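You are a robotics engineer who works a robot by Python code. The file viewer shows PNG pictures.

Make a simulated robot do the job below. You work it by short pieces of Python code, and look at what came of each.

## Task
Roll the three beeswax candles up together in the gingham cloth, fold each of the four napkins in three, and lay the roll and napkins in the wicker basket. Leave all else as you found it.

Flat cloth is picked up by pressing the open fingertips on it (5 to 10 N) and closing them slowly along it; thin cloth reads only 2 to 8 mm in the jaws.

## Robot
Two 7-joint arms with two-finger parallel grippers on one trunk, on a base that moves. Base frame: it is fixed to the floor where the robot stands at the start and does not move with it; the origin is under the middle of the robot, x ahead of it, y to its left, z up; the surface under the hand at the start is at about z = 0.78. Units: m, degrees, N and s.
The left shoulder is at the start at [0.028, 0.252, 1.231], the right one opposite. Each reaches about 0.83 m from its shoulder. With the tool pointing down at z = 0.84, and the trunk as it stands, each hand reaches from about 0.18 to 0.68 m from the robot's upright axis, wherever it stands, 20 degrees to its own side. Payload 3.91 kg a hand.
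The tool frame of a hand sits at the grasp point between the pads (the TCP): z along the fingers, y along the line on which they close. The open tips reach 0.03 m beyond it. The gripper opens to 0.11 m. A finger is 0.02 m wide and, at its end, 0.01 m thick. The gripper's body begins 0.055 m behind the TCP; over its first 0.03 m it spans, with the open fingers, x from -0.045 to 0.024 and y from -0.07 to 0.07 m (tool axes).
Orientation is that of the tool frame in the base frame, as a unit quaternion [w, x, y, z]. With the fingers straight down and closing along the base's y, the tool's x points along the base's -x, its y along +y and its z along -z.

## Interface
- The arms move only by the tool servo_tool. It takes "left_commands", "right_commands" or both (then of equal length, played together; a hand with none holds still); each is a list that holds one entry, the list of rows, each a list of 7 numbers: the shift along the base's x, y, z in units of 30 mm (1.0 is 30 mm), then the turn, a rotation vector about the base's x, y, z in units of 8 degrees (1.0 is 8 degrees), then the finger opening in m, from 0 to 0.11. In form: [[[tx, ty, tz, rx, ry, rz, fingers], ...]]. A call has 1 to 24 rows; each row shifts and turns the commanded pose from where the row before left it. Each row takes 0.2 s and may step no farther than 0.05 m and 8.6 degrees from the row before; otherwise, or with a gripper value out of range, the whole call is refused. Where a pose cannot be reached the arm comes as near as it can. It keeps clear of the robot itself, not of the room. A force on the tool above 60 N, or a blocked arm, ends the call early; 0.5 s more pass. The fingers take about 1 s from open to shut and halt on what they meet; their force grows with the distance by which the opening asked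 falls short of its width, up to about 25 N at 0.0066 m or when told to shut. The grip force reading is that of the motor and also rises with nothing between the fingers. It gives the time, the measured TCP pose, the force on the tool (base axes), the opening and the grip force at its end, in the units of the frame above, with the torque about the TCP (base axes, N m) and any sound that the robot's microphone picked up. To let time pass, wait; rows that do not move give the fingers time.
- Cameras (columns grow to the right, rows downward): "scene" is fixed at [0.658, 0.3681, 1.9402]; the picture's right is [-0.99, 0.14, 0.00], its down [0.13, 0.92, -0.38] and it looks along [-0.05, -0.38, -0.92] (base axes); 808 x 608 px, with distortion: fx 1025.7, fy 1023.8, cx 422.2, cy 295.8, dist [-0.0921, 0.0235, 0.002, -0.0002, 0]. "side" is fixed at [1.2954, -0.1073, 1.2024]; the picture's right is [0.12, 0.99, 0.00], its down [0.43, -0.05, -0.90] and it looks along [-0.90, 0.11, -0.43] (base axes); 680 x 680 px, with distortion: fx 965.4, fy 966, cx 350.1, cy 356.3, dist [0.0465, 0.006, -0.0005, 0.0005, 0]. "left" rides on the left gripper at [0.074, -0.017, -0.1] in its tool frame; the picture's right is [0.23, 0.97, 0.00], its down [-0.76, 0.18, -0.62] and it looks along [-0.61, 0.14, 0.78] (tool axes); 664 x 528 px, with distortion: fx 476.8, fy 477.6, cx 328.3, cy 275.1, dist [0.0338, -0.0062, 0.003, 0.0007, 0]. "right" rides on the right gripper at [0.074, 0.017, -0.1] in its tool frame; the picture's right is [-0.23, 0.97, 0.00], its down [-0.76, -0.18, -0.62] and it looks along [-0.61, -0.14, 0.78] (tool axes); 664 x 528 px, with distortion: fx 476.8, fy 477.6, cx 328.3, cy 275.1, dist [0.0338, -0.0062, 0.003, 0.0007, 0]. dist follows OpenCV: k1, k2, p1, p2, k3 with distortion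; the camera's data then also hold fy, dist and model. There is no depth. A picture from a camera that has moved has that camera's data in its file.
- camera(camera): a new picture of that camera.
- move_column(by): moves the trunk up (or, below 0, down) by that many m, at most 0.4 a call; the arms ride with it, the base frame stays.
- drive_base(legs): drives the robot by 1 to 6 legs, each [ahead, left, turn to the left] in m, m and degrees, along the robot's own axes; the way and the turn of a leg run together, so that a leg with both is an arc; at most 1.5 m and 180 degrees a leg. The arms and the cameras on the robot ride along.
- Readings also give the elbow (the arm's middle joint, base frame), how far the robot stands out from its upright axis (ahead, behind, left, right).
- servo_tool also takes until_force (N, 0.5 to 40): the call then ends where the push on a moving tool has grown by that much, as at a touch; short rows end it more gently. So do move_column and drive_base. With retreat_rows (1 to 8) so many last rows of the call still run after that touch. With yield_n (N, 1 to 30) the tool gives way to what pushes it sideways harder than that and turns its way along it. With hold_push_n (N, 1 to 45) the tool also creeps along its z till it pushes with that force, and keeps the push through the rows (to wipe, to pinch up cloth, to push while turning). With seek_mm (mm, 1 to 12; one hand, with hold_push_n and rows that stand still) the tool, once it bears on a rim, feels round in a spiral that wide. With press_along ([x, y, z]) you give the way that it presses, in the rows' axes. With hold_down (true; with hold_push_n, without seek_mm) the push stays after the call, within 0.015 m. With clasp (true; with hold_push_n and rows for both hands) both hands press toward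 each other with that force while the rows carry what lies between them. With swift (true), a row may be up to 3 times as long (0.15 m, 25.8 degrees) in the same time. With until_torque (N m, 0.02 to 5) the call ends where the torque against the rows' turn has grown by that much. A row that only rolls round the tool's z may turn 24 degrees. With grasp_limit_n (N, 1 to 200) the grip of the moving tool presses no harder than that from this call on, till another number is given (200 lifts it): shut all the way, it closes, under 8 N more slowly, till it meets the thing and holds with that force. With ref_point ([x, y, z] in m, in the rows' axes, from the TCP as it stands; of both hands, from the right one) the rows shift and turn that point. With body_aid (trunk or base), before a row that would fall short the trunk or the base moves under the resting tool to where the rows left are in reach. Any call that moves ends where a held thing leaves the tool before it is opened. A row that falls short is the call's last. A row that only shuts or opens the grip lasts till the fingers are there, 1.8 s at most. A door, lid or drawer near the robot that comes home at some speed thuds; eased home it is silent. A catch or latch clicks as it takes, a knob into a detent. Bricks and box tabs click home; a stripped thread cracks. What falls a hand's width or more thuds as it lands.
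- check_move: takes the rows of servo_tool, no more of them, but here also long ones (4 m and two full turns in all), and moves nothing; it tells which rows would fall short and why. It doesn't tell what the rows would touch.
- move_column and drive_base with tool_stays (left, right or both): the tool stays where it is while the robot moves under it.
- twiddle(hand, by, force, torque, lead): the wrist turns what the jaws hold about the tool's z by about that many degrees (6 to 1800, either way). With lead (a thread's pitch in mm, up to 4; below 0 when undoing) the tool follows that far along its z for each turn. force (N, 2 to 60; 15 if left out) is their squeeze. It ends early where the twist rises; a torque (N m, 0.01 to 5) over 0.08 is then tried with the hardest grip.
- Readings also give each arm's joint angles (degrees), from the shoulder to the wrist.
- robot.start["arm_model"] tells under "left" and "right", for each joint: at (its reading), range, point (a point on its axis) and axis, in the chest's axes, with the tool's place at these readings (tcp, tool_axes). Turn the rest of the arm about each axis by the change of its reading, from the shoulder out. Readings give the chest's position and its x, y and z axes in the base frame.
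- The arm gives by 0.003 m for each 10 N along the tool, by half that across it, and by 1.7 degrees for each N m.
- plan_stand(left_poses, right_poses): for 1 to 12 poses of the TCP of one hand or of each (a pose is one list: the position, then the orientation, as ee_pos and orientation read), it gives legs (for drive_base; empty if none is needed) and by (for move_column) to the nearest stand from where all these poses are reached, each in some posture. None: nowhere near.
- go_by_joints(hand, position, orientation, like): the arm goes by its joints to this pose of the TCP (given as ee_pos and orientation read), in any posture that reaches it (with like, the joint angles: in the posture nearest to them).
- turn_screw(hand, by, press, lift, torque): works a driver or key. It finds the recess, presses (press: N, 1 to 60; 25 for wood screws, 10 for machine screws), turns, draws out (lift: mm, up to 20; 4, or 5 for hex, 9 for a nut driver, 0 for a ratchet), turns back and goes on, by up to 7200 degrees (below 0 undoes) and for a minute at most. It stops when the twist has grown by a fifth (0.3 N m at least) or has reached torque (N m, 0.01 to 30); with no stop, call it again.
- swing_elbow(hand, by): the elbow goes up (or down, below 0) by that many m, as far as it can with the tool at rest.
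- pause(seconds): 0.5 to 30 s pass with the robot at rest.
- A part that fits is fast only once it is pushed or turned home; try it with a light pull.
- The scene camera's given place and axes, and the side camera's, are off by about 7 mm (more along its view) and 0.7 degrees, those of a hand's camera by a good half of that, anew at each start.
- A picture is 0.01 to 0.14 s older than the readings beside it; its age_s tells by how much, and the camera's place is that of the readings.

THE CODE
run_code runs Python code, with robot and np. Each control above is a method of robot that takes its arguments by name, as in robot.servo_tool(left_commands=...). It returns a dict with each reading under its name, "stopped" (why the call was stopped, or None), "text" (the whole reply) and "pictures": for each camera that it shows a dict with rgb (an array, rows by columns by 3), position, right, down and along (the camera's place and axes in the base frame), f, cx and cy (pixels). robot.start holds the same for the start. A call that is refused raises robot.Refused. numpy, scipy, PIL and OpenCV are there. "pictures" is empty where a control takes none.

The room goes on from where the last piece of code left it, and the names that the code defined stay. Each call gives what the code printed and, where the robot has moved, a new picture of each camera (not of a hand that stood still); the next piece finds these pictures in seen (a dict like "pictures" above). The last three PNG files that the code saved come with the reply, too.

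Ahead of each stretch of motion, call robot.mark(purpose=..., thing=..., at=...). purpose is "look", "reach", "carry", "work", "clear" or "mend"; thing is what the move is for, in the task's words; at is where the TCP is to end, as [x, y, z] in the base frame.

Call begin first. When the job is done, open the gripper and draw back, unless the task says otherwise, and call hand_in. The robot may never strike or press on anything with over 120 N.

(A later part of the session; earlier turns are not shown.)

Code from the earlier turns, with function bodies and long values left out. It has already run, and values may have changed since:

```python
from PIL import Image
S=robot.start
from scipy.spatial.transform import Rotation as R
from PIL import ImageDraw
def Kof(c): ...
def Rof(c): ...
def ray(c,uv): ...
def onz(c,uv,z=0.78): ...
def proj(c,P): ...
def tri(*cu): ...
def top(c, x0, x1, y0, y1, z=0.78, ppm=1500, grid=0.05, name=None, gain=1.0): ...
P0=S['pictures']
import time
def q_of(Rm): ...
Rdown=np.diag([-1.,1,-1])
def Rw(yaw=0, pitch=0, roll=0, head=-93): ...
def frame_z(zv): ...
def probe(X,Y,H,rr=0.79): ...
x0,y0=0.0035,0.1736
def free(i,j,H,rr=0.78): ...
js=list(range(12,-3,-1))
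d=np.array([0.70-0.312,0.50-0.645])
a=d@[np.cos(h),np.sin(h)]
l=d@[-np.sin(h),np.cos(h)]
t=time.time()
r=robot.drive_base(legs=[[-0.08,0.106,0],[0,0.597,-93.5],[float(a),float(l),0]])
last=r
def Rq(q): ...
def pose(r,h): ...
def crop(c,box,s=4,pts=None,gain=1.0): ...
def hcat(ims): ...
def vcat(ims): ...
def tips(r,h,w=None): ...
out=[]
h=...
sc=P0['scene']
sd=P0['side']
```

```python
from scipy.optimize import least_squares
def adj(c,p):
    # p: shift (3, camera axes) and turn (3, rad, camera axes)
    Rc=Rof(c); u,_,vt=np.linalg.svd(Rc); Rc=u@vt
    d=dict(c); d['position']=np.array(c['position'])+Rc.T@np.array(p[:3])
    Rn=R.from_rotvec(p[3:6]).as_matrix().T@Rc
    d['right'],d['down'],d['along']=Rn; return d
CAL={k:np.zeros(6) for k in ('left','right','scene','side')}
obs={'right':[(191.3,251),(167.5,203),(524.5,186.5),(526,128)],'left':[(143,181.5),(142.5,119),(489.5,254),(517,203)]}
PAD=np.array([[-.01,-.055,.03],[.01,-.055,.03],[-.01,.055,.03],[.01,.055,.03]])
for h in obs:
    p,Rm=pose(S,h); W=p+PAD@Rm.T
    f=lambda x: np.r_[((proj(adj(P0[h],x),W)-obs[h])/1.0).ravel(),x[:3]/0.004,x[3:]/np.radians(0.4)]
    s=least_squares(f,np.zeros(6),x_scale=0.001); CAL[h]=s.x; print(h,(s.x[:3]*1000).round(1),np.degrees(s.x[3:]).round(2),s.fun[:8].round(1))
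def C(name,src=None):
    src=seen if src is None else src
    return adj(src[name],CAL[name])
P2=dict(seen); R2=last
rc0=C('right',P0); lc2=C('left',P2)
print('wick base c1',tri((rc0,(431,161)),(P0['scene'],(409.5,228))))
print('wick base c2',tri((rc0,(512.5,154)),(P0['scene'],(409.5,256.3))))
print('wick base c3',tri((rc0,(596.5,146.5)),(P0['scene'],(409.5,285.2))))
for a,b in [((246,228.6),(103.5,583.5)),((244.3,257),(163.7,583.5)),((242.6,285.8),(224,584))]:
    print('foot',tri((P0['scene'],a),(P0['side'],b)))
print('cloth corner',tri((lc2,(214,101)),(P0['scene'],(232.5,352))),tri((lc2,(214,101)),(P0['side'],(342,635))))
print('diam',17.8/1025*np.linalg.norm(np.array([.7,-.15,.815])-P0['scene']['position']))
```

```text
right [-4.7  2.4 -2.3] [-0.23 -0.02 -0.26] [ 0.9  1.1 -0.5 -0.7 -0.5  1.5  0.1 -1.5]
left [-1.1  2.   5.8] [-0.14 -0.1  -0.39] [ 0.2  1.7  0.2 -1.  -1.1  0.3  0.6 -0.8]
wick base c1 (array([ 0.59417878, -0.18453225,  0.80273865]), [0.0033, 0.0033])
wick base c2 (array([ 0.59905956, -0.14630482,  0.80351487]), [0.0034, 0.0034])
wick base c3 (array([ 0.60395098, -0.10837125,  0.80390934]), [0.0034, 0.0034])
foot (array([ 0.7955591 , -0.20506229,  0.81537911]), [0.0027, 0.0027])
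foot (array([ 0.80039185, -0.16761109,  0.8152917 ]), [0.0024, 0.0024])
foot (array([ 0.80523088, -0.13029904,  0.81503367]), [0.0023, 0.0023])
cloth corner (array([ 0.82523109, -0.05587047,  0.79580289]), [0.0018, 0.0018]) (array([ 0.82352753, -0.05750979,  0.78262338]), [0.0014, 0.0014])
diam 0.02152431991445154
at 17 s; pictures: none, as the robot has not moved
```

```python
from scipy.interpolate import PchipInterpolator
from scipy.spatial.transform import Slerp
HS=('left','right')
cmd={}
def sync(r,hs=HS):
    for h in hs:
        p,Rm=pose(r,h); cmd[h]=[p,Rm,cmd[h][2] if h in cmd else 0.11]
sync(last)
def mkrows(h,keys,smooth=True):
    # keys: (pos|None, R|None, width|None, nrows)
    p0,R0,w0=cmd[h]; T=[0];Ps=[p0];Rs=[R0];Ws=[w0]
    for p,Rm,w,n in keys:
        T.append(T[-1]+n);Ps.append(Ps[-1] if p is None else np.array(p,float));Rs.append(Rs[-1] if Rm is None else Rm);Ws.append(Ws[-1] if w is None else w)
    ts=np.arange(T[-1]+1);Ps=np.array(Ps)
    P=PchipInterpolator(T,Ps)(ts) if smooth and len(T)>2 else np.array([np.interp(ts,T,Ps[:,i]) for i in range(3)]).T
    Q=Slerp(T,R.from_matrix(np.array(Rs)))(ts);W=np.interp(ts,T,Ws)
    rows=[]
    for i in range(1,len(ts)):
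        rv=(Q[i]*Q[i-1].inv()).as_rotvec(degrees=True)
        rows.append([*map(float,(P[i]-P[i-1])/0.03),*map(float,rv/8),float(np.clip(W[i],0,0.11))])
    return rows,[Ps[-1],Rs[-1],Ws[-1]]
def brief(r,hs=HS):
    for h in hs:
        print(' ',h,np.round(r[h+'_ee_pos'],4).tolist(),'w',r[h+'_gripper_width'],'gf',r[h+'_finger_force'],'F',r[h+'_contact_force'],'elb',np.round(r[h+'_elbow'],2).tolist(),'q',np.round(r[h+'_joint angles']).astype(int).tolist())
    extra=[l for l in r['text'].split('\n') if not l.startswith(('left_','right_','time_s','trunk','robot x','stands','chest','stops so'))]
    print('  t',r['time_s'],'stopped',r['stopped'],extra if extra else '')
def build(L=None,Rr=None,smooth=True):
    kw={};ends={}
    for h,k in (('left',L),('right',Rr)):
        if k: rows,e=mkrows(h,k,smooth); kw[h+'_commands']=[rows]; ends[h]=e
    n=max(len(v[0]) for v in kw.values())
    for k,v in kw.items():
        while len(v[0])<n: v[0].append([0,0,0,0,0,0,v[0][-1][6]])
        a=np.array(v[0]); m=np.linalg.norm(a[:,:3],axis=1).max()*0.03; g=np.linalg.norm(a[:,3:6],axis=1).max()*8
        if m>0.05 or g>8.6 or n>24: print('WARN',k,n,round(m,4),round(g,1))
    return kw,ends
def chk(L=None,Rr=None,smooth=True):
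    kw,_=build(L,Rr,smooth); print('check:',robot.check_move(**kw)['text'])
def go(L=None,Rr=None,smooth=True,**opt):
    global last
    kw,ends=build(L,Rr,smooth); t=time.time()
    r=robot.servo_tool(**kw,**opt); last=r
    for h,e in ends.items():
        cmd[h]=list(e)
        if r['stopped'] or 'hold_push_n' in opt: sync(r,[h])
        else:
            d=np.array(r[h+'_ee_pos'])-e[0]; a=np.degrees(np.linalg.norm(R.from_matrix(pose(r,h)[1]@e[1].T).as_rotvec()))
            if np.linalg.norm(d)>0.002 or a>1.5: print('  off',h,(d*1000).round(1),round(a,1))
    brief(r,list(ends)); print('  wall',round(time.time()-t,1)); return r
def rot(ax,deg): 
    ax=np.array(ax,float); return R.from_rotvec(ax/np.linalg.norm(ax)*np.radians(deg)).as_matrix()
EZ=np.array([0,0,1.])
def Rd(yaw): return rot(EZ,yaw)@Rdown     # yaw 0: closing along base y, camera on the -x side
ca=-7.4; ux=rot(EZ,ca)@[1,0,0]; uy=rot(EZ,ca)@[0,1,0]
for lean in (0,15,25):
    Rm=rot(uy,-lean)@Rd(ca)
    print(lean,Rm[:,2].round(2),robot.plan_stand(right_poses=[[0.695,-0.194,0.832]+q_of(Rm)])['text'].replace('\n',' '))
    print(robot.check_move(right_commands=[[[*((np.array([0.695,-0.194,0.832])-cmd['right'][0])/0.03),*(R.from_matrix(Rm@cmd['right'][1].T).as_rotvec(degrees=True)/8),0.03]]])['text'])
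```

```text
0 [ 0.  0. -1.] legs: [[0.075, 0.0, 0.0], [0.0, 0.0, 30.0]] by: -0.1
right hand would fall short: row 1 (row 1: the arm is stretched; short by 0.143 m and 40.0 degrees; no clear posture reaches the last pose from here; it does with the base 0.1 m ahead and 0.0 to the left and the trunk moved by -0.15; with body_aid the robot looks for a place from which the rows are in reach)
15 [ 0.26 -0.03 -0.97] legs: [[0.075, 0.0, 0.0], [0.0, 0.0, 15.0]] by: -0.2
right hand would fall short: row 1 (row 1: the arm is stretched; short by 0.117 m and 33.0 degrees; the last pose is in reach with the trunk moved by -0.25 m; with body_aid the robot looks for a place from which the rows are in reach)
25 [ 0.42 -0.05 -0.91] legs: [[0.15, 0.0, 0.0]] by: -0.1
right hand would fall short: row 1 (row 1: the arm is stretched; short by 0.102 m and 30.0 degrees; the last pose is in reach with the trunk moved by -0.15 m; with body_aid the robot looks for a place from which the rows are in reach)
at 17 s; pictures: scene, side
```

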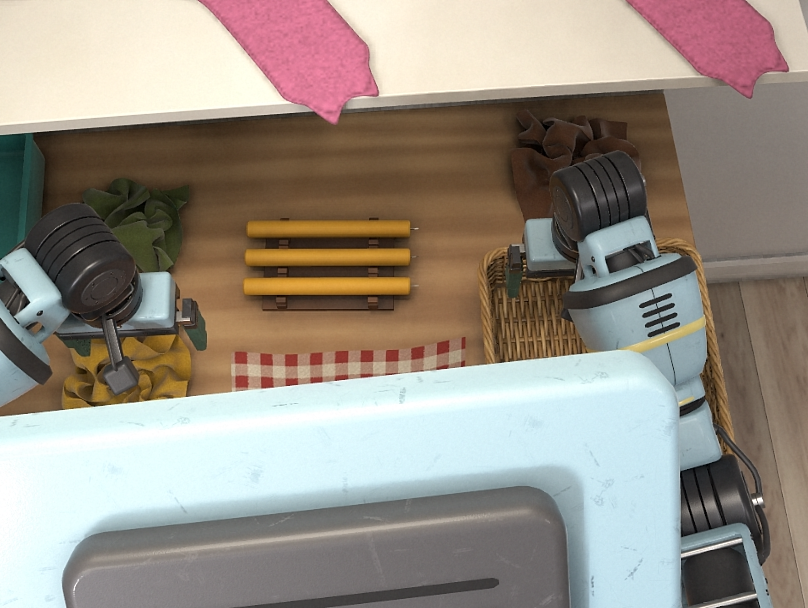

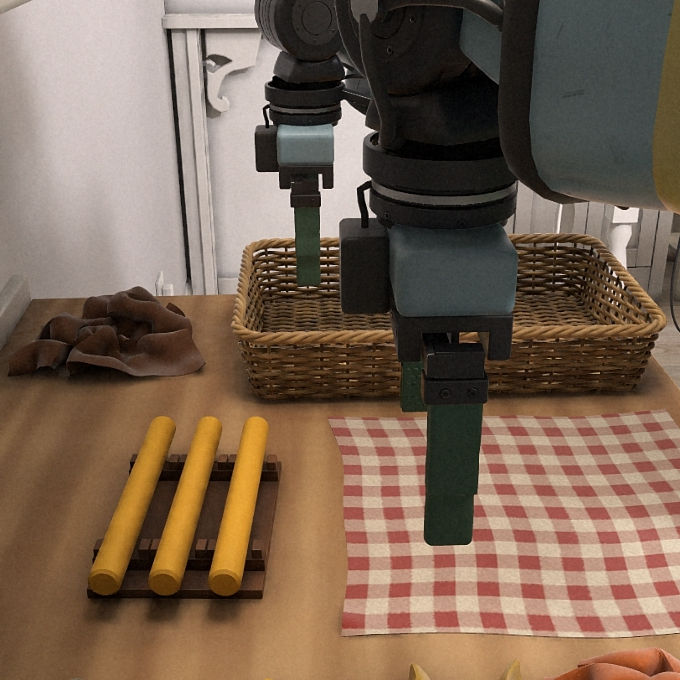

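```python
def chk1(h,p,Rm,w=0.03):
    return robot.check_move(**{h+'_commands':[[[*((np.array(p)-cmd[h][0])/0.03),*(R.from_matrix(Rm@cmd[h][1].T).as_rotvec(degrees=True)/8),w]]]})['text'].replace('; with body_aid the robot looks for a place from which the rows are in reach','')
for lean in (0,10,15,20):
    Rm=rot(uy,lean)@Rd(ca-180)
    print(lean,Rm[:,2].round(2),chk1('left',[0.697,-0.194,0.832],Rm))
print(chk1('left',[0.95,-0.2,0.83],Rw(0,20)))
print(chk1('right',[0.42,-0.2,0.83],Rw(0,20)))
print(chk1('right',[0.42,-0.28,0.83],Rw(0,30)))
```

```text
0 [ 0.  0. -1.] left hand would fall short: row 1 (row 1: the arm is stretched; short by 0.078 m and 25.0 degrees; the last pose is in reach with the trunk moved by -0.15 m)
10 [-0.17  0.02 -0.98] left hand would fall short: row 1 (row 1: the arm is stretched; short by 0.068 m and 22.0 degrees; the last pose is in reach with the trunk moved by -0.1 m)
15 [-0.26  0.03 -0.97] left hand would fall short: row 1 (row 1: the arm is stretched; short by 0.064 m and 20.0 degrees; the last pose is in reach with the trunk moved by -0.1 m)
20 [-0.34  0.04 -0.94] left hand would fall short: row 1 (row 1: the arm is stretched; short by 0.061 m and 19.0 degrees; the last pose is in reach with the trunk moved by -0.1 m)
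every row is in reach
right hand would fall short: row 1 (row 1: the arm is stretched; short by 0.016 m and 2.0 degrees; the last pose is in reach with the trunk moved by -0.1 m)
right hand would fall short: row 1 (row 1: the arm is stretched; short by 0.089 m and 11.0 degrees; the last pose is in reach with the trunk moved by -0.1 m)
at 17 s; pictures: scene, side
```

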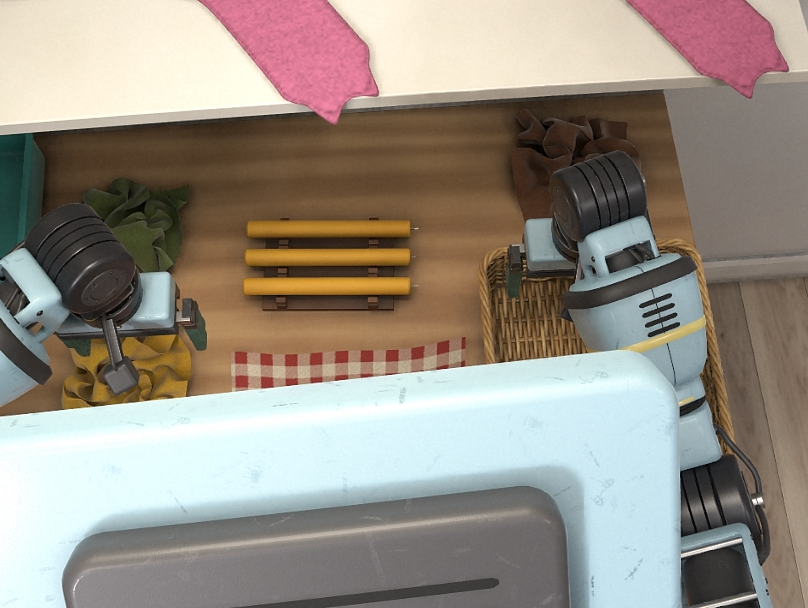

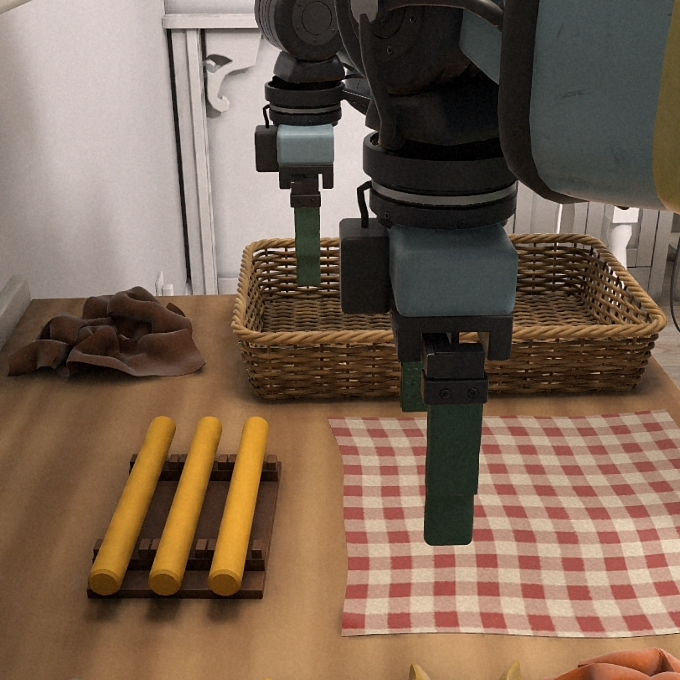

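```python
robot.mark(purpose="reach",thing="beeswax candle",at=[0.705,-0.119,0.833])
r=robot.move_column(by=-0.12,tool_stays='both'); last=r; print(r['text']); sync(r)
Rc=rot(uy,5)@Rd(ca-180)
print(chk1('left',[0.697,-0.194,0.832],Rc)); print(chk1('left',[0.697,-0.194,0.88],Rc))
```

```text
time_s: 19.0
left_ee_pos: [0.8873, -0.0218, 0.9749]
left_orientation: [0.0, 0.737, 0.676, 0.0]
left_contact_force: [-0.2, 0.0, -0.2]
left_wrist_torque: [0.0, -0.02, 0.01]
left_gripper_width: 0.11
left_finger_force: 0.1
left_joint angles: [110.7, 45.7, -66.7, 107.8, 88.9, -107.9, 60.1]
left_elbow: [1.1399, 0.1279, 1.071]
right_ee_pos: [0.4329, -0.0487, 0.9178]
right_orientation: [-0.004, 0.735, 0.678, 0.001]
right_contact_force: [-0.1, 0.2, -0.1]
right_wrist_torque: [-0.03, -0.02, 0.0]
right_gripper_width: 0.11
right_finger_force: 0.0
right_joint angles: [93.9, 32.0, -49.5, 92.5, 67.2, -115.4, 47.6]
right_elbow: [0.2608, 0.176, 0.988]
trunk travel left (down, up): [-0.364, 0.15]
robot x, y, heading: [0.697, 0.4838, -94.4]
stands out: [0.61, 0.3, 0.55, 0.49]
chest position: [0.6922, 0.4333, 1.1092]
chest axes: [[-0.0695, -0.865, -0.4969], [0.9968, -0.0801, 0.0], [-0.0398, -0.4953, 0.8678]]
stops so far: 1
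every row is in reach
every row is in reach
at 19 s; pictures: scene, side
```

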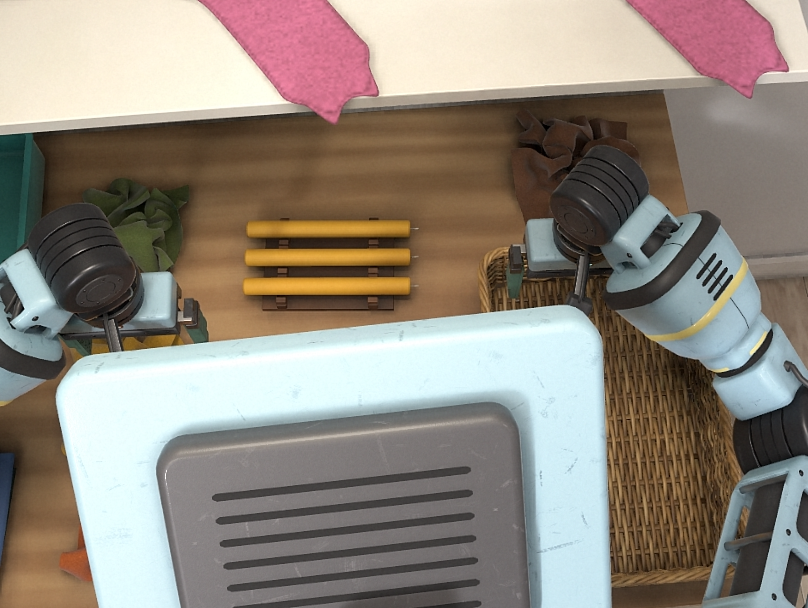

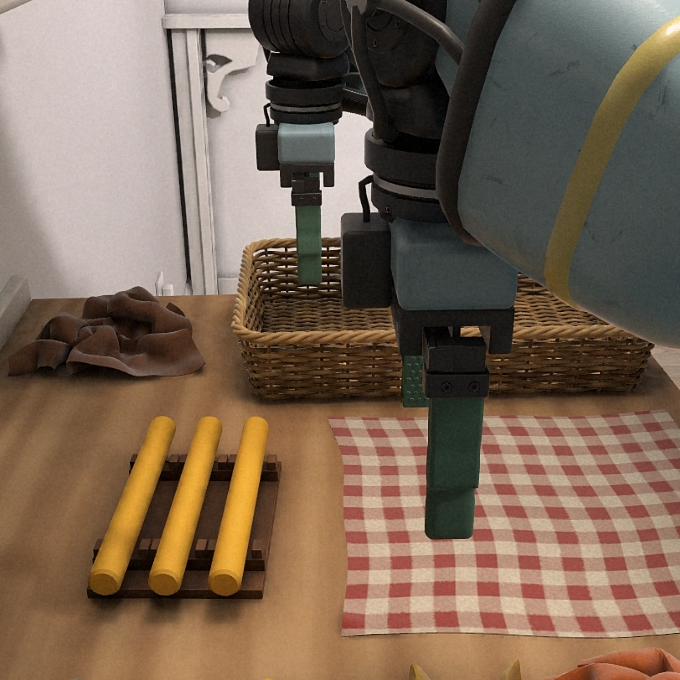

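```python
def mid(Ra,Rb,f=0.5): return Slerp([0,1],R.from_matrix([Ra,Rb]))(f).as_matrix()
Rc=Rd(ca-180)
robot.mark(purpose="reach",thing="beeswax candle",at=[0.705,-0.119,0.833])
K=[([0.78,-0.04,0.90],mid(cmd['left'][1],Rc),0.06,6),([0.705,-0.119,0.868],Rc,0.030,6)]
chk(L=K); r=go(L=K)
```

```text
check: every row is in reach
  left [0.7047, -0.1187, 0.8671] w 0.0298 gf 0.2 F [0.1, 0.2, 0.3] elb [0.95, 0.07, 1.05] q [111, 11, -83, 66, 80, -92, -39]
  t 21.9 stopped None ["left joints allow a turn about the tool's z of: [130.0, -210.0]"]
  wall 2.2
at 22 s; pictures: scene, left, side
```

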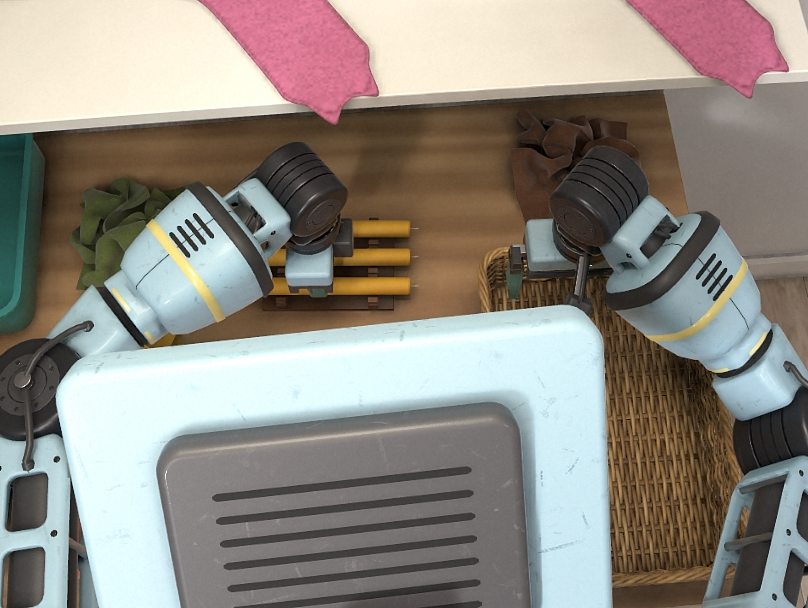

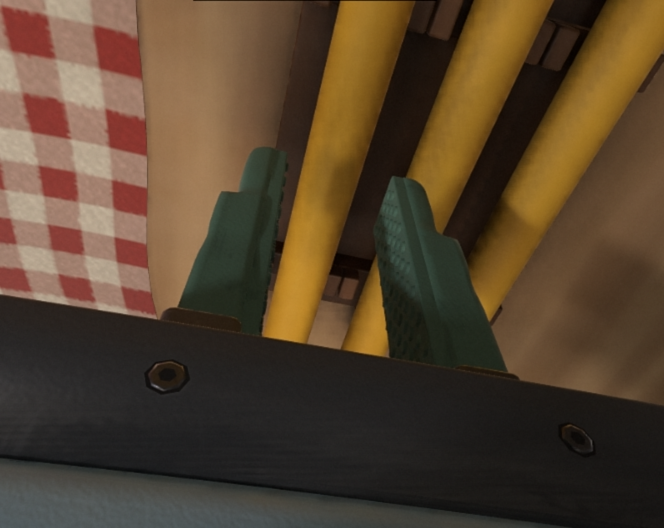

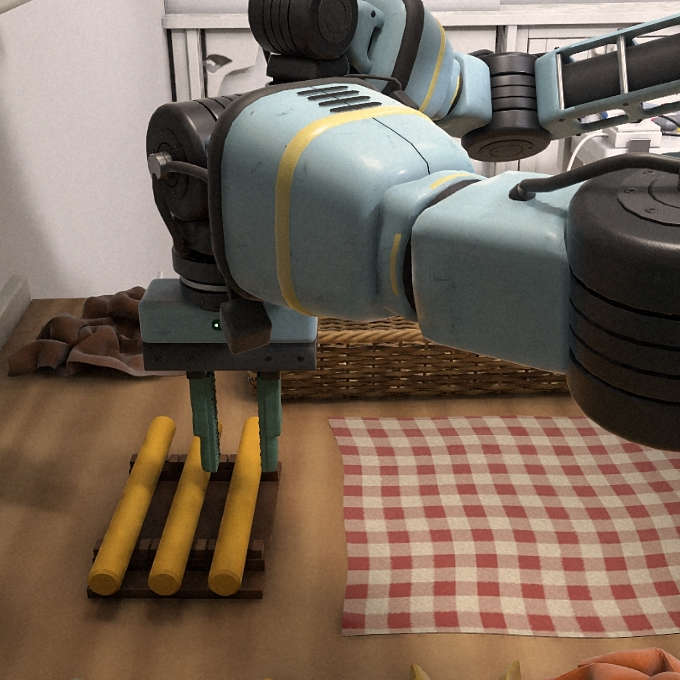

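```python
lc=C('left')
def yellow(c):
    a=c['rgb'].astype(float); return (a[...,0]-a[...,2]*1.9>15)&(a[...,1]>0.55*a[...,0])&(a[...,0]>70)&(a[...,2]<0.45*a[...,1])
m=yellow(lc)
for v in (20,60,100,140,270,300,325):
    d=np.diff(m[v].astype(int)); a=np.where(d==1)[0]+.5; b=np.where(d==-1)[0]+.5
    segs=[(x,b[b>x][0]) for x in a if (b>x).any() and b[b>x][0]-x>25]
    print(v,segs,[onz(lc,((x+y)/2,v),0.808)[:2].round(4).tolist() for x,y in segs])
top(lc,0.58,0.82,-0.24,-0.03,z=0.808,ppm=4000,grid=0.01,name='a.png',gain=1.5)
sd=C('side'); crop(sd,(150,350,330,500),6,proj(sd,tips(last,'left')),1.3).save('b.png')
```

```text
20 [(np.float64(336.5), np.float64(407.5)), (np.float64(466.5), np.float64(542.5))] [[0.747, -0.1256], [0.7507, -0.1639]]
60 [(np.float64(325.5), np.float64(395.5)), (np.float64(450.5), np.float64(523.5)), (np.float64(577.5), np.float64(654.5))] [[0.7358, -0.1239], [0.7396, -0.1623], [0.7433, -0.2009]]
100 [(np.float64(316.5), np.float64(382.5)), (np.float64(435.5), np.float64(504.5)), (np.float64(553.5), np.float64(629.5))] [[0.7235, -0.1221], [0.7274, -0.1607], [0.7311, -0.199]]
140 [(np.float64(307.5), np.float64(369.5)), (np.float64(419.5), np.float64(485.5)), (np.float64(531.5), np.float64(603.5))] [[0.7098, -0.1201], [0.7137, -0.1587], [0.7176, -0.197]]
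270 [(np.float64(277.5), np.float64(328.5)), (np.float64(469.5), np.float64(520.5))] [[0.6524, -0.1118], [0.6609, -0.1906]]
300 [(np.float64(271.5), np.float64(319.5))] [[0.6354, -0.1097]]
325 [(np.float64(265.5), np.float64(311.5)), (np.float64(349.5), np.float64(384.5))] [[0.6199, -0.1074], [0.6238, -0.143]]
at 22 s; pictures: a.png, b.png
```

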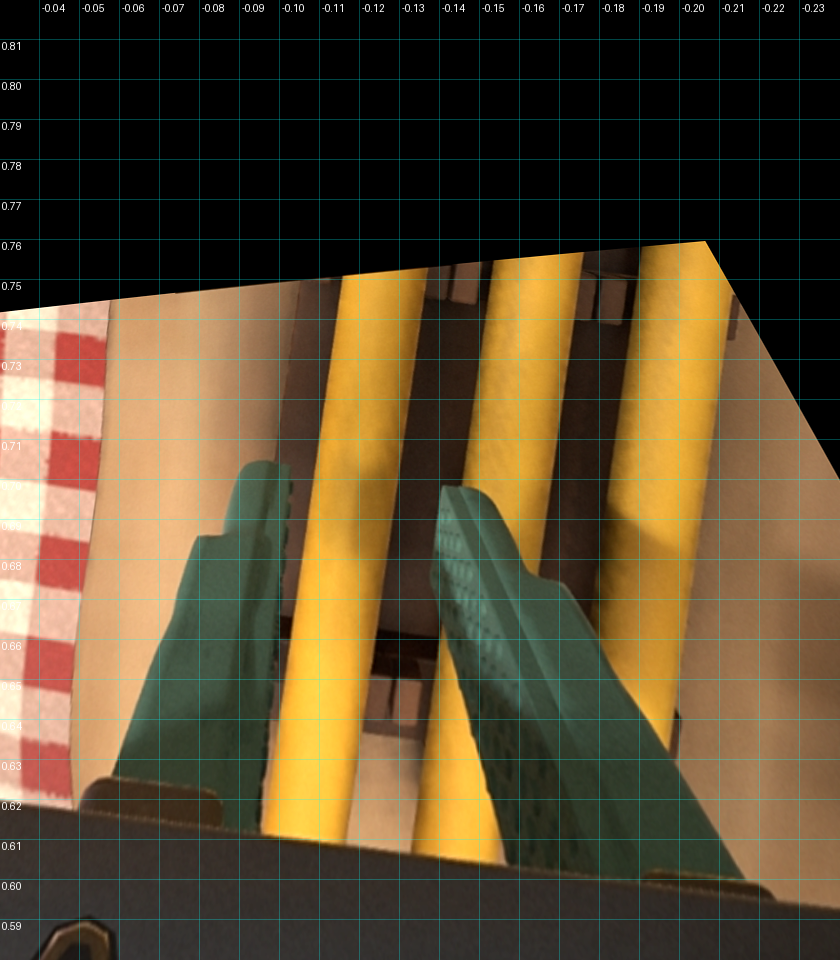

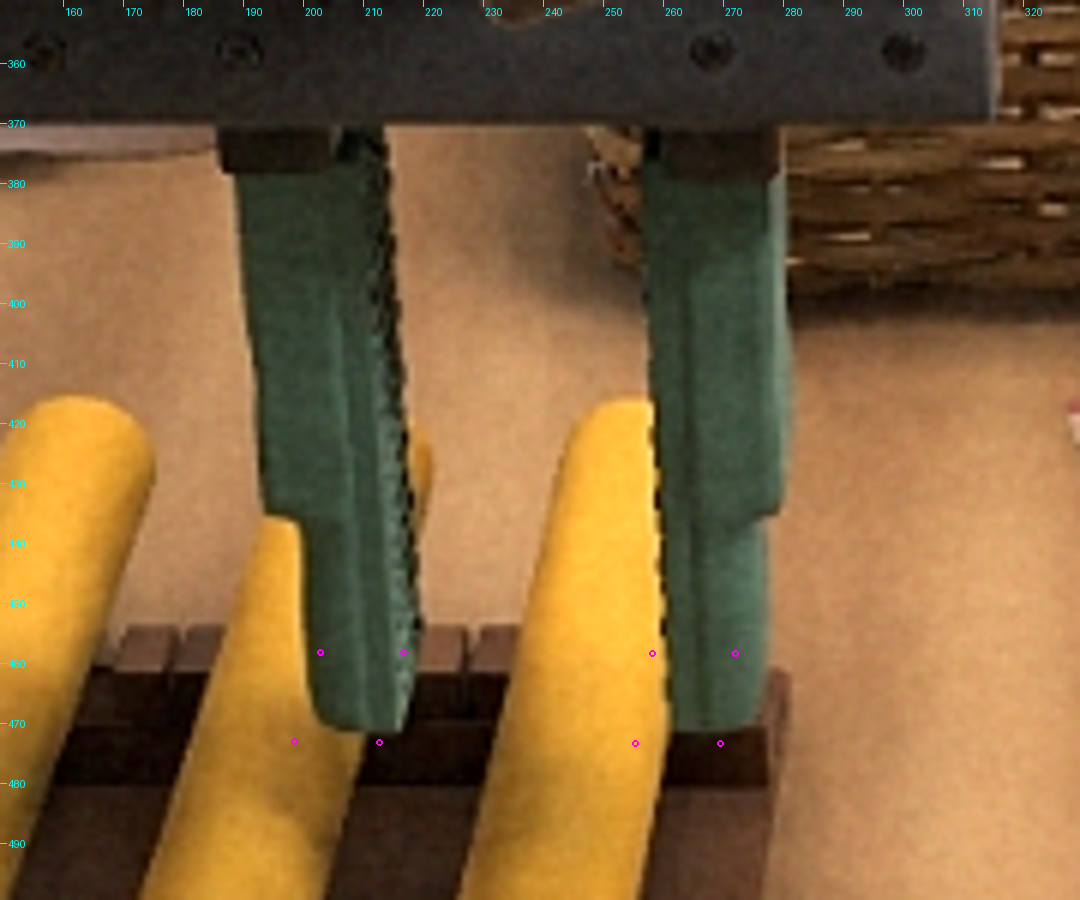

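```python
ca=-8.0; Rc=Rd(ca-180)
robot.mark(purpose="reach",thing="beeswax candle",at=[0.705,-0.119,0.835])
r=go(L=[([0.705,-0.1192,0.835],Rc,0.030,3),(None,None,0.0,1)],smooth=False,grasp_limit_n=12)
if 0.015<r['left_gripper_width']<0.025:
    Rp=Rd(-4.5-180)
    robot.mark(purpose="carry",thing="beeswax candle",at=[0.706,0.062,0.808])
    r=go(L=[([0.705,-0.117,0.862],None,None,2),([0.706,0.03,0.855],Rp,None,4),([0.706,0.062,0.820],None,None,3)])
```

```text
left [0.7052, -0.1196, 0.8337] w 0.0202 gf 12.3 F [0.0, 0.1, 0.0] elb [0.95, 0.07, 1.04] q [108, 11, -84, 65, 78, -89, -40]
  t 23.9 stopped None ["left joints allow a turn about the tool's z of: [130.0, -230.0]"]
  wall 1.8
  left [0.7055, 0.0615, 0.8184] w 0.0202 gf 12.5 F [-0.2, -0.1, -0.7] elb [1.01, 0.08, 1.01] q [103, 22, -88, 109, 74, -92, -3]
  t 26.1 stopped None ["left joints allow a turn about the tool's z of: [170.0, -180.0]"]
  wall 3.0
at 26 s; pictures: scene, left, side
```

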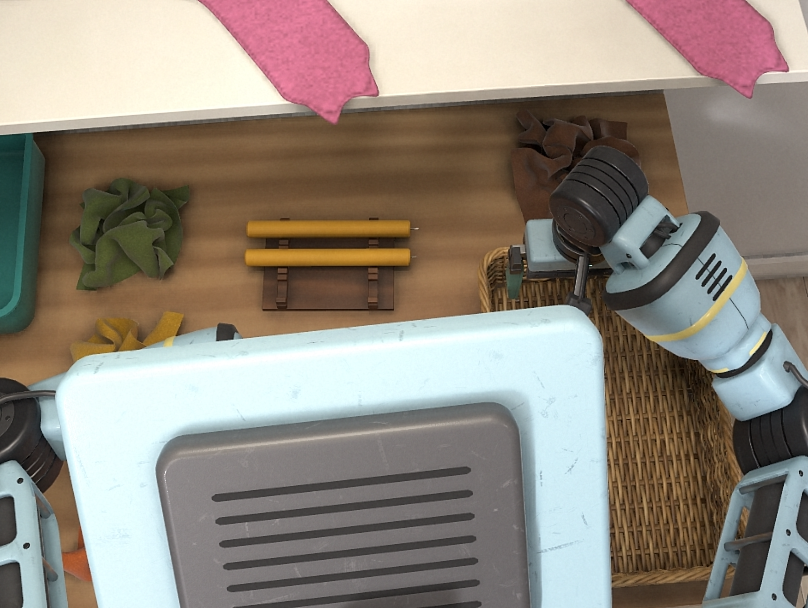

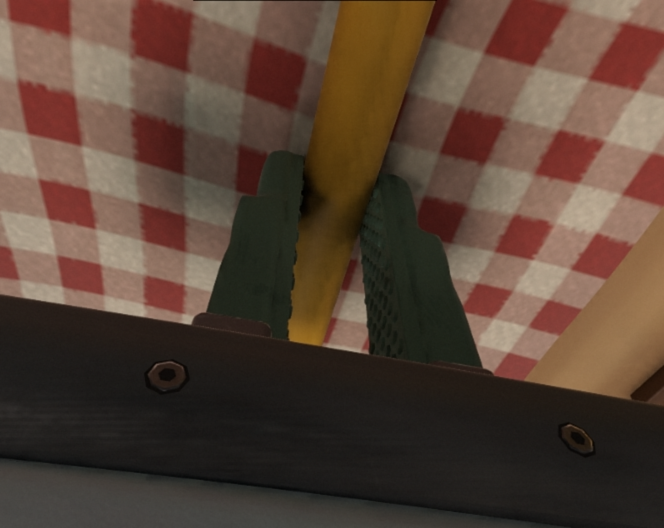

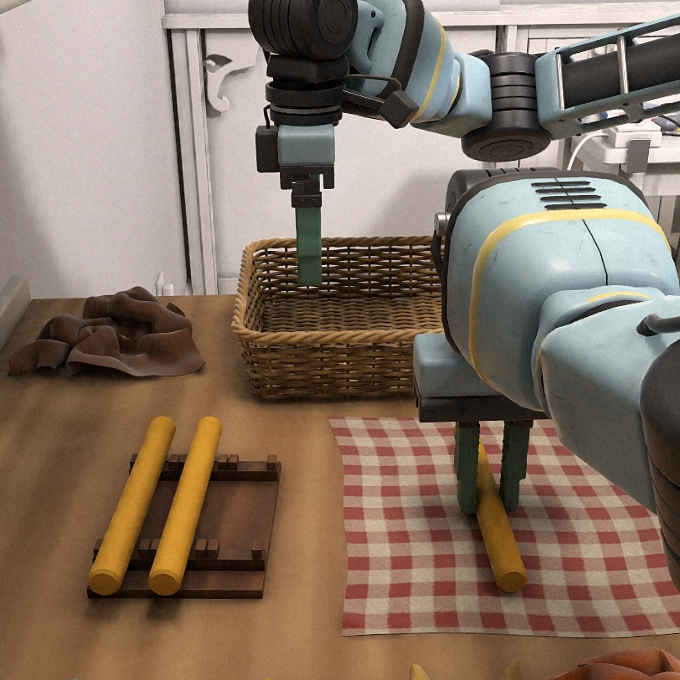

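```python
r=go(L=[([0.706,0.062,0.800],None,None,8)],until_force=1.5)
```

```text
left [0.7054, 0.0614, 0.8166] w 0.0202 gf 12.5 F [-0.1, -0.2, 0.2] elb [1.01, 0.08, 1.01] q [103, 22, -88, 109, 74, -91, -3]
  t 27.1 stopped stopped in row 3 (left hand): the force on the tool changed by as much as was asked; the commanded pose now lies on the row's line, as far along as the tool got ["left joints allow a turn about the tool's z of: [170.0, -180.0]", "stopped in row 3 (left hand): the force on the tool changed by as much as was asked; the commanded pose now lies on the row's line, as far along as the tool got"]
  wall 4.6
at 27 s; pictures: scene, side
```

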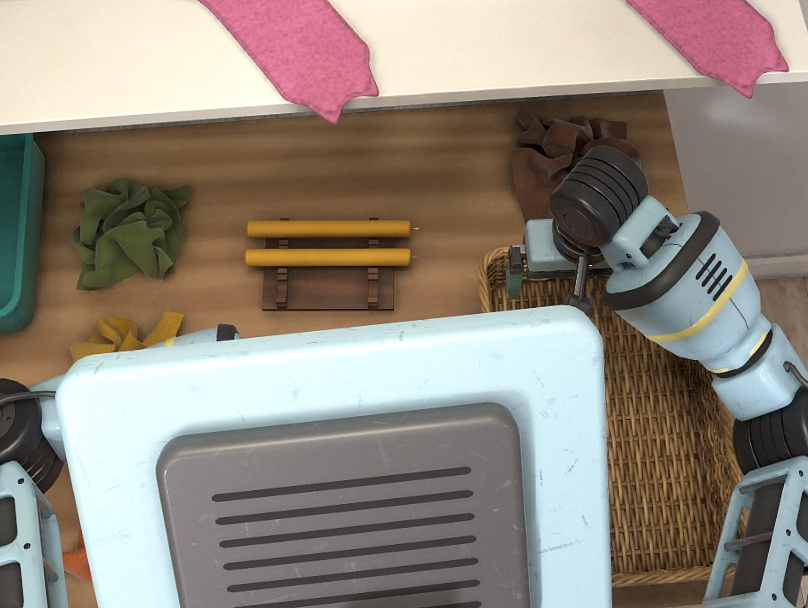

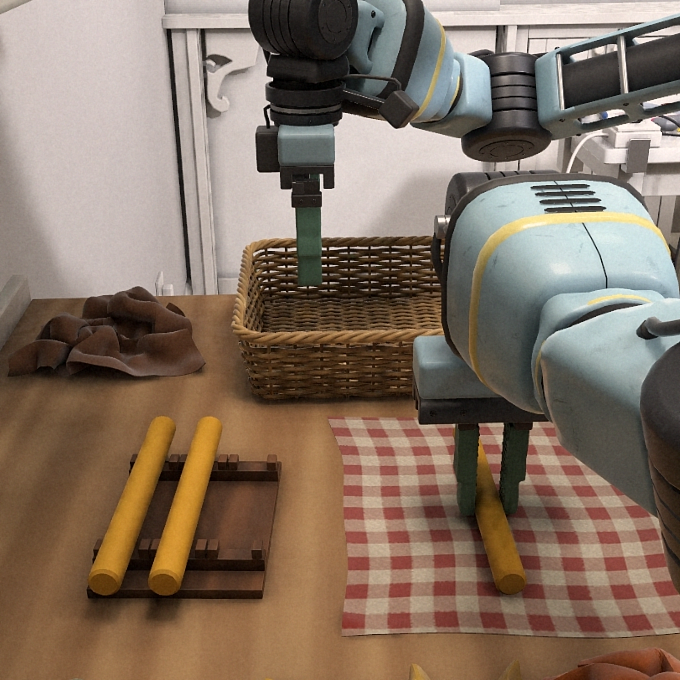

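```python
robot.mark(purpose="clear",thing="beeswax candle",at=[0.706,0.05,0.86])
r=go(L=[(None,None,0.030,1)])
robot.mark(purpose="reach",thing="beeswax candle",at=[0.700,-0.156,0.835])
r=go(L=[([0.706,0.058,0.850],None,None,2),([0.702,-0.12,0.868],Rc,None,5),([0.7005,-0.1558,0.860],None,None,2)])
lc=C('left'); m=yellow(lc)
def cand(lc,z,vs=(20,60,100,140,270,300,325)):
    m=yellow(lc)
    for v in vs:
        d=np.diff(m[v].astype(int)); a=np.where(d==1)[0]+.5; b=np.where(d==-1)[0]+.5
        segs=[(float(x),float(b[b>x][0])) for x in a if (b>x).any() and b[b>x][0]-x>25]
        print(v,segs,[onz(lc,((x+y)/2,v),z)[:2].round(4).tolist() for x,y in segs])
def cam(name): 
    r=robot.camera(camera=name); return adj(r['pictures'][name],CAL[name])
cand(cam('left'),0.811)
```

```text
left [0.7065, 0.0613, 0.8168] w 0.0302 gf 0.1 F [0.1, -0.2, 0.1] elb [1.01, 0.08, 1.01] q [103, 22, -88, 109, 74, -91, -3]
  t 27.7 stopped None ["left joints allow a turn about the tool's z of: [170.0, -180.0]"]
  wall 1.4
  left [0.7021, -0.1554, 0.86] w 0.0302 gf 0.0 F [0.0, 0.0, -0.1] elb [0.92, 0.07, 1.06] q [111, 6, -82, 51, 80, -90, -48]
  t 30.0 stopped None ["left joints allow a turn about the tool's z of: [120.0, -220.0]"]
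  wall 1.6
20 [(342.5, 417.5), (479.5, 559.5)] [[0.746, -0.1636], [0.7496, -0.2012]]
60 [(333.5, 404.5), (463.5, 538.5)] [[0.7356, -0.1622], [0.7392, -0.1996]]
100 [(322.5, 391.5), (446.5, 518.5)] [[0.7241, -0.1604], [0.7278, -0.1978]]
140 [(314.5, 378.5), (430.5, 498.5)] [[0.7113, -0.1588], [0.715, -0.196]]
270 [(283.5, 335.5)] [[0.6575, -0.151]]
300 [(276.5, 325.5)] [[0.6416, -0.1487]]
325 [(269.5, 317.5), (356.5, 384.5)] [[0.627, -0.1464], [0.6305, -0.1791]]
at 30 s; pictures: scene, left, side
```

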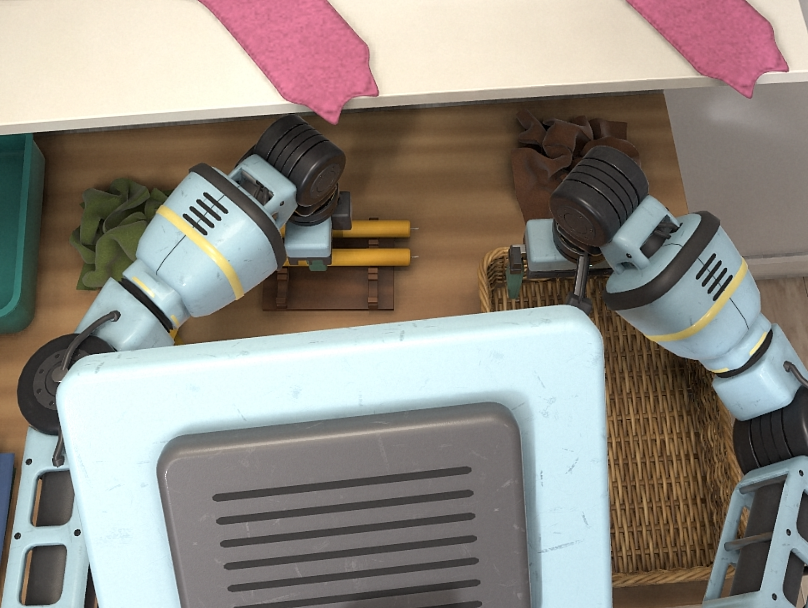

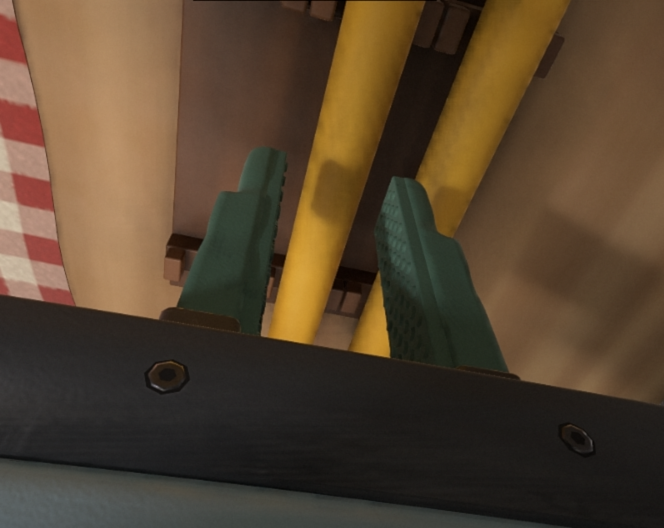

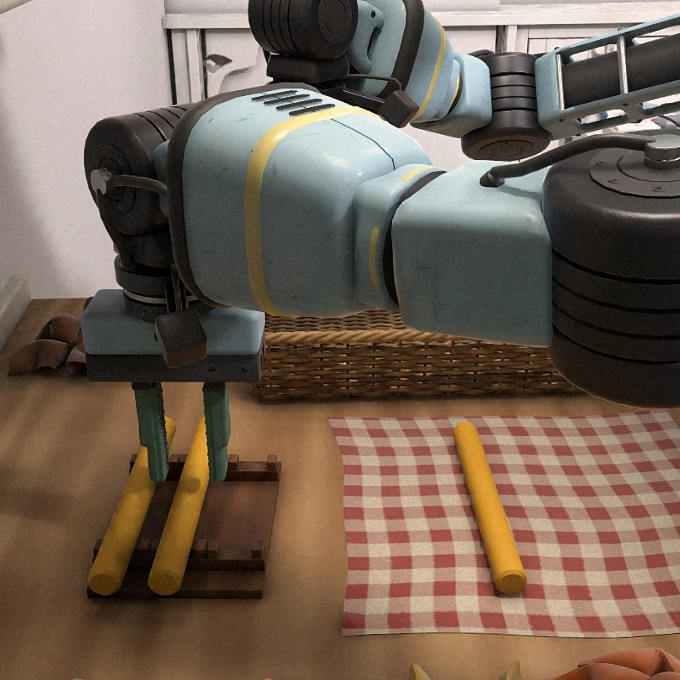

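```python
r=go(L=[([0.7000,-0.1568,0.835],Rc,0.030,2),(None,None,0.0,1)],smooth=False)
if 0.015<r['left_gripper_width']<0.025:
    robot.mark(purpose="carry",thing="beeswax candle",at=[0.709,0.0975,0.817])
    r=go(L=[([0.700,-0.155,0.862],None,None,2),([0.708,0.075,0.856],Rp,None,6),([0.7088,0.0975,0.8185],None,None,4)])
```

```text
left [0.7011, -0.1567, 0.8347] w 0.0202 gf 12.4 F [0.2, 0.0, 0.2] elb [0.91, 0.07, 1.04] q [109, 5, -83, 49, 78, -88, -49]
  t 31.8 stopped None ["left joints allow a turn about the tool's z of: [120.0, -220.0]"]
  wall 1.6
WARN left_commands 12 0.0537 0.6
Traceback (most recent call last):
  File "code20", line 5, in <module>
    r=go(L=[([0.700,-0.155,0.862],None,None,2),([0.708,0.075,0.856],Rp,None,6),([0.7088,0.0975,0.8185],None,None,4)])
  File "code12", line 43, in go
    r=robot.servo_tool(**kw,**opt); last=r
Refused: row 5 steps farther than a row can; nothing moved
at 32 s; pictures: scene, left, side
```

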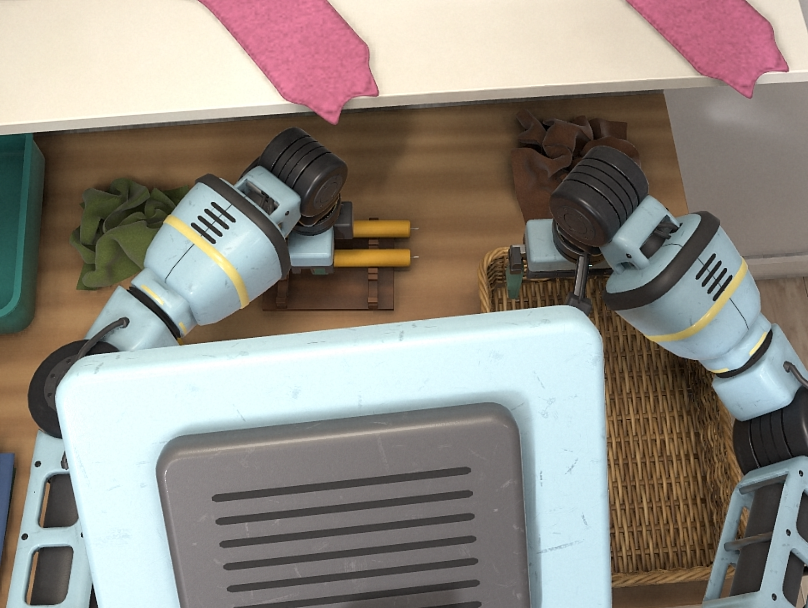

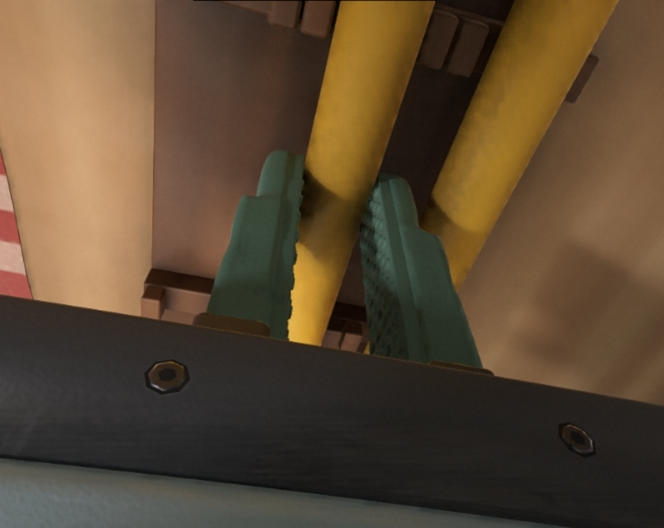

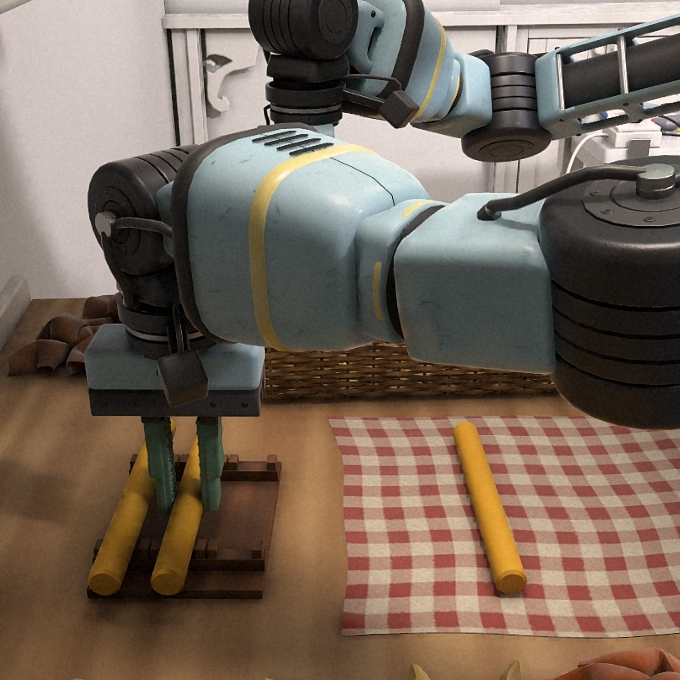

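```python
r=go(L=[([0.700,-0.155,0.862],None,None,2),([0.708,0.075,0.856],Rp,None,8),([0.7088,0.0975,0.8188],None,None,4)])
robot.mark(purpose="work",thing="beeswax candles",at=[0.7074,0.080,0.818])
r=go(L=[(None,None,0.026,1),([0.7088,0.0975,0.842],None,0.026,2),([0.7074,0.080,0.842],None,0.074,2),([0.7074,0.080,0.8185],None,0.074,2)],smooth=False)
```

```text
left [0.7099, 0.0979, 0.8186] w 0.0202 gf 12.4 F [0.1, 0.0, -0.6] elb [1.02, 0.09, 1.0] q [101, 23, -88, 117, 72, -93, 3]
  t 35.1 stopped None ["left joints allow a turn about the tool's z of: [180.0, -180.0]"]
  wall 5.0
  left [0.7085, 0.0803, 0.8184] w 0.074 gf 0.1 F [0.0, -0.2, 0.2] elb [1.02, 0.08, 1.01] q [102, 23, -88, 114, 73, -92, 0]
  t 37.1 stopped None ["left joints allow a turn about the tool's z of: [170.0, -180.0]"]
  wall 5.0
at 37 s; pictures: scene, left, side
```

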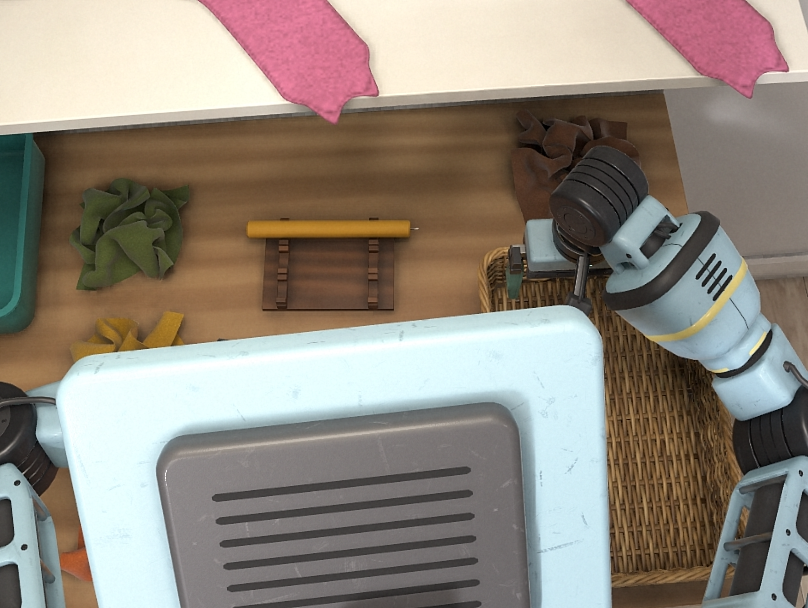

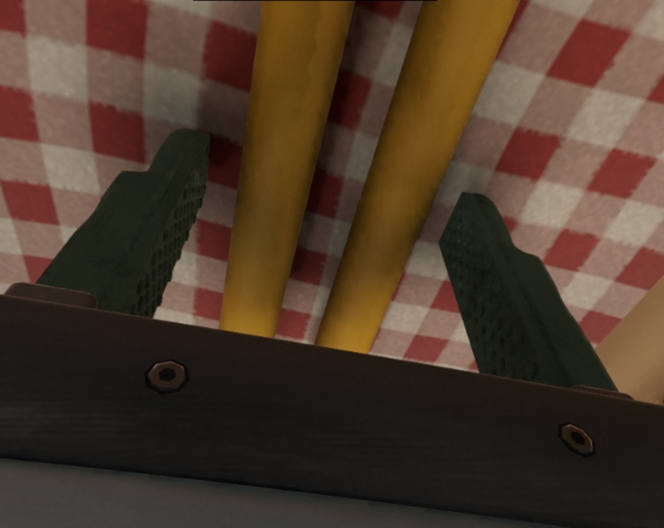

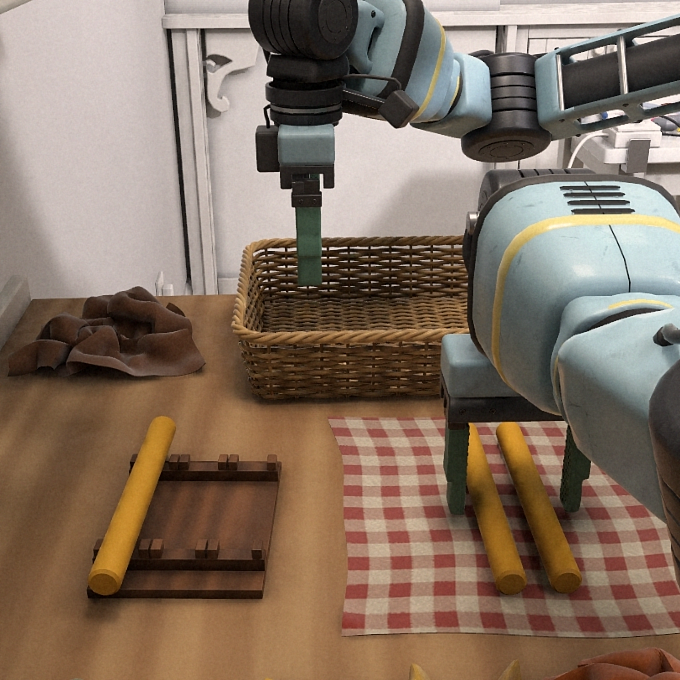

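```python
r=go(L=[(None,None,0.056,1),(None,None,0.040,4)],smooth=False)
robot.mark(purpose="reach",thing="beeswax candle",at=[0.695,-0.193,0.837])
r=go(L=[(None,None,0.048,1),([0.7074,0.078,0.850],None,0.048,2),([0.698,-0.16,0.866],Rc,0.034,8),([0.6945,-0.193,0.852],None,0.034,2)])
cand(cam('left'),0.811)
```

```text
left [0.7086, 0.0803, 0.8184] w 0.042 gf 0.1 F [0.1, -0.1, 0.1] elb [1.02, 0.08, 1.01] q [102, 23, -88, 114, 73, -92, 0]
  t 39.9 stopped None ["left joints allow a turn about the tool's z of: [170.0, -180.0]"]
  wall 8.5
  left [0.6954, -0.1922, 0.8522] w 0.034 gf 0.0 F [0.0, -0.1, 0.2] elb [0.84, 0.08, 1.06] q [113, -8, -81, 22, 78, -87, -64]
  t 43.2 stopped None ["left joints allow a turn about the tool's z of: [110.0, -230.0]"]
  wall 2.5
20 [(348.5, 426.5)] [[0.7408, -0.2013]]
60 [(339.5, 413.5)] [[0.731, -0.2001]]
100 [(329.5, 399.5)] [[0.7201, -0.1984]]
140 [(319.5, 386.5)] [[0.708, -0.1967]]
270 [(313.5, 342.5)] [[0.6574, -0.1941]]
300 [] []
325 [] []
at 43 s; pictures: scene, left, side
```

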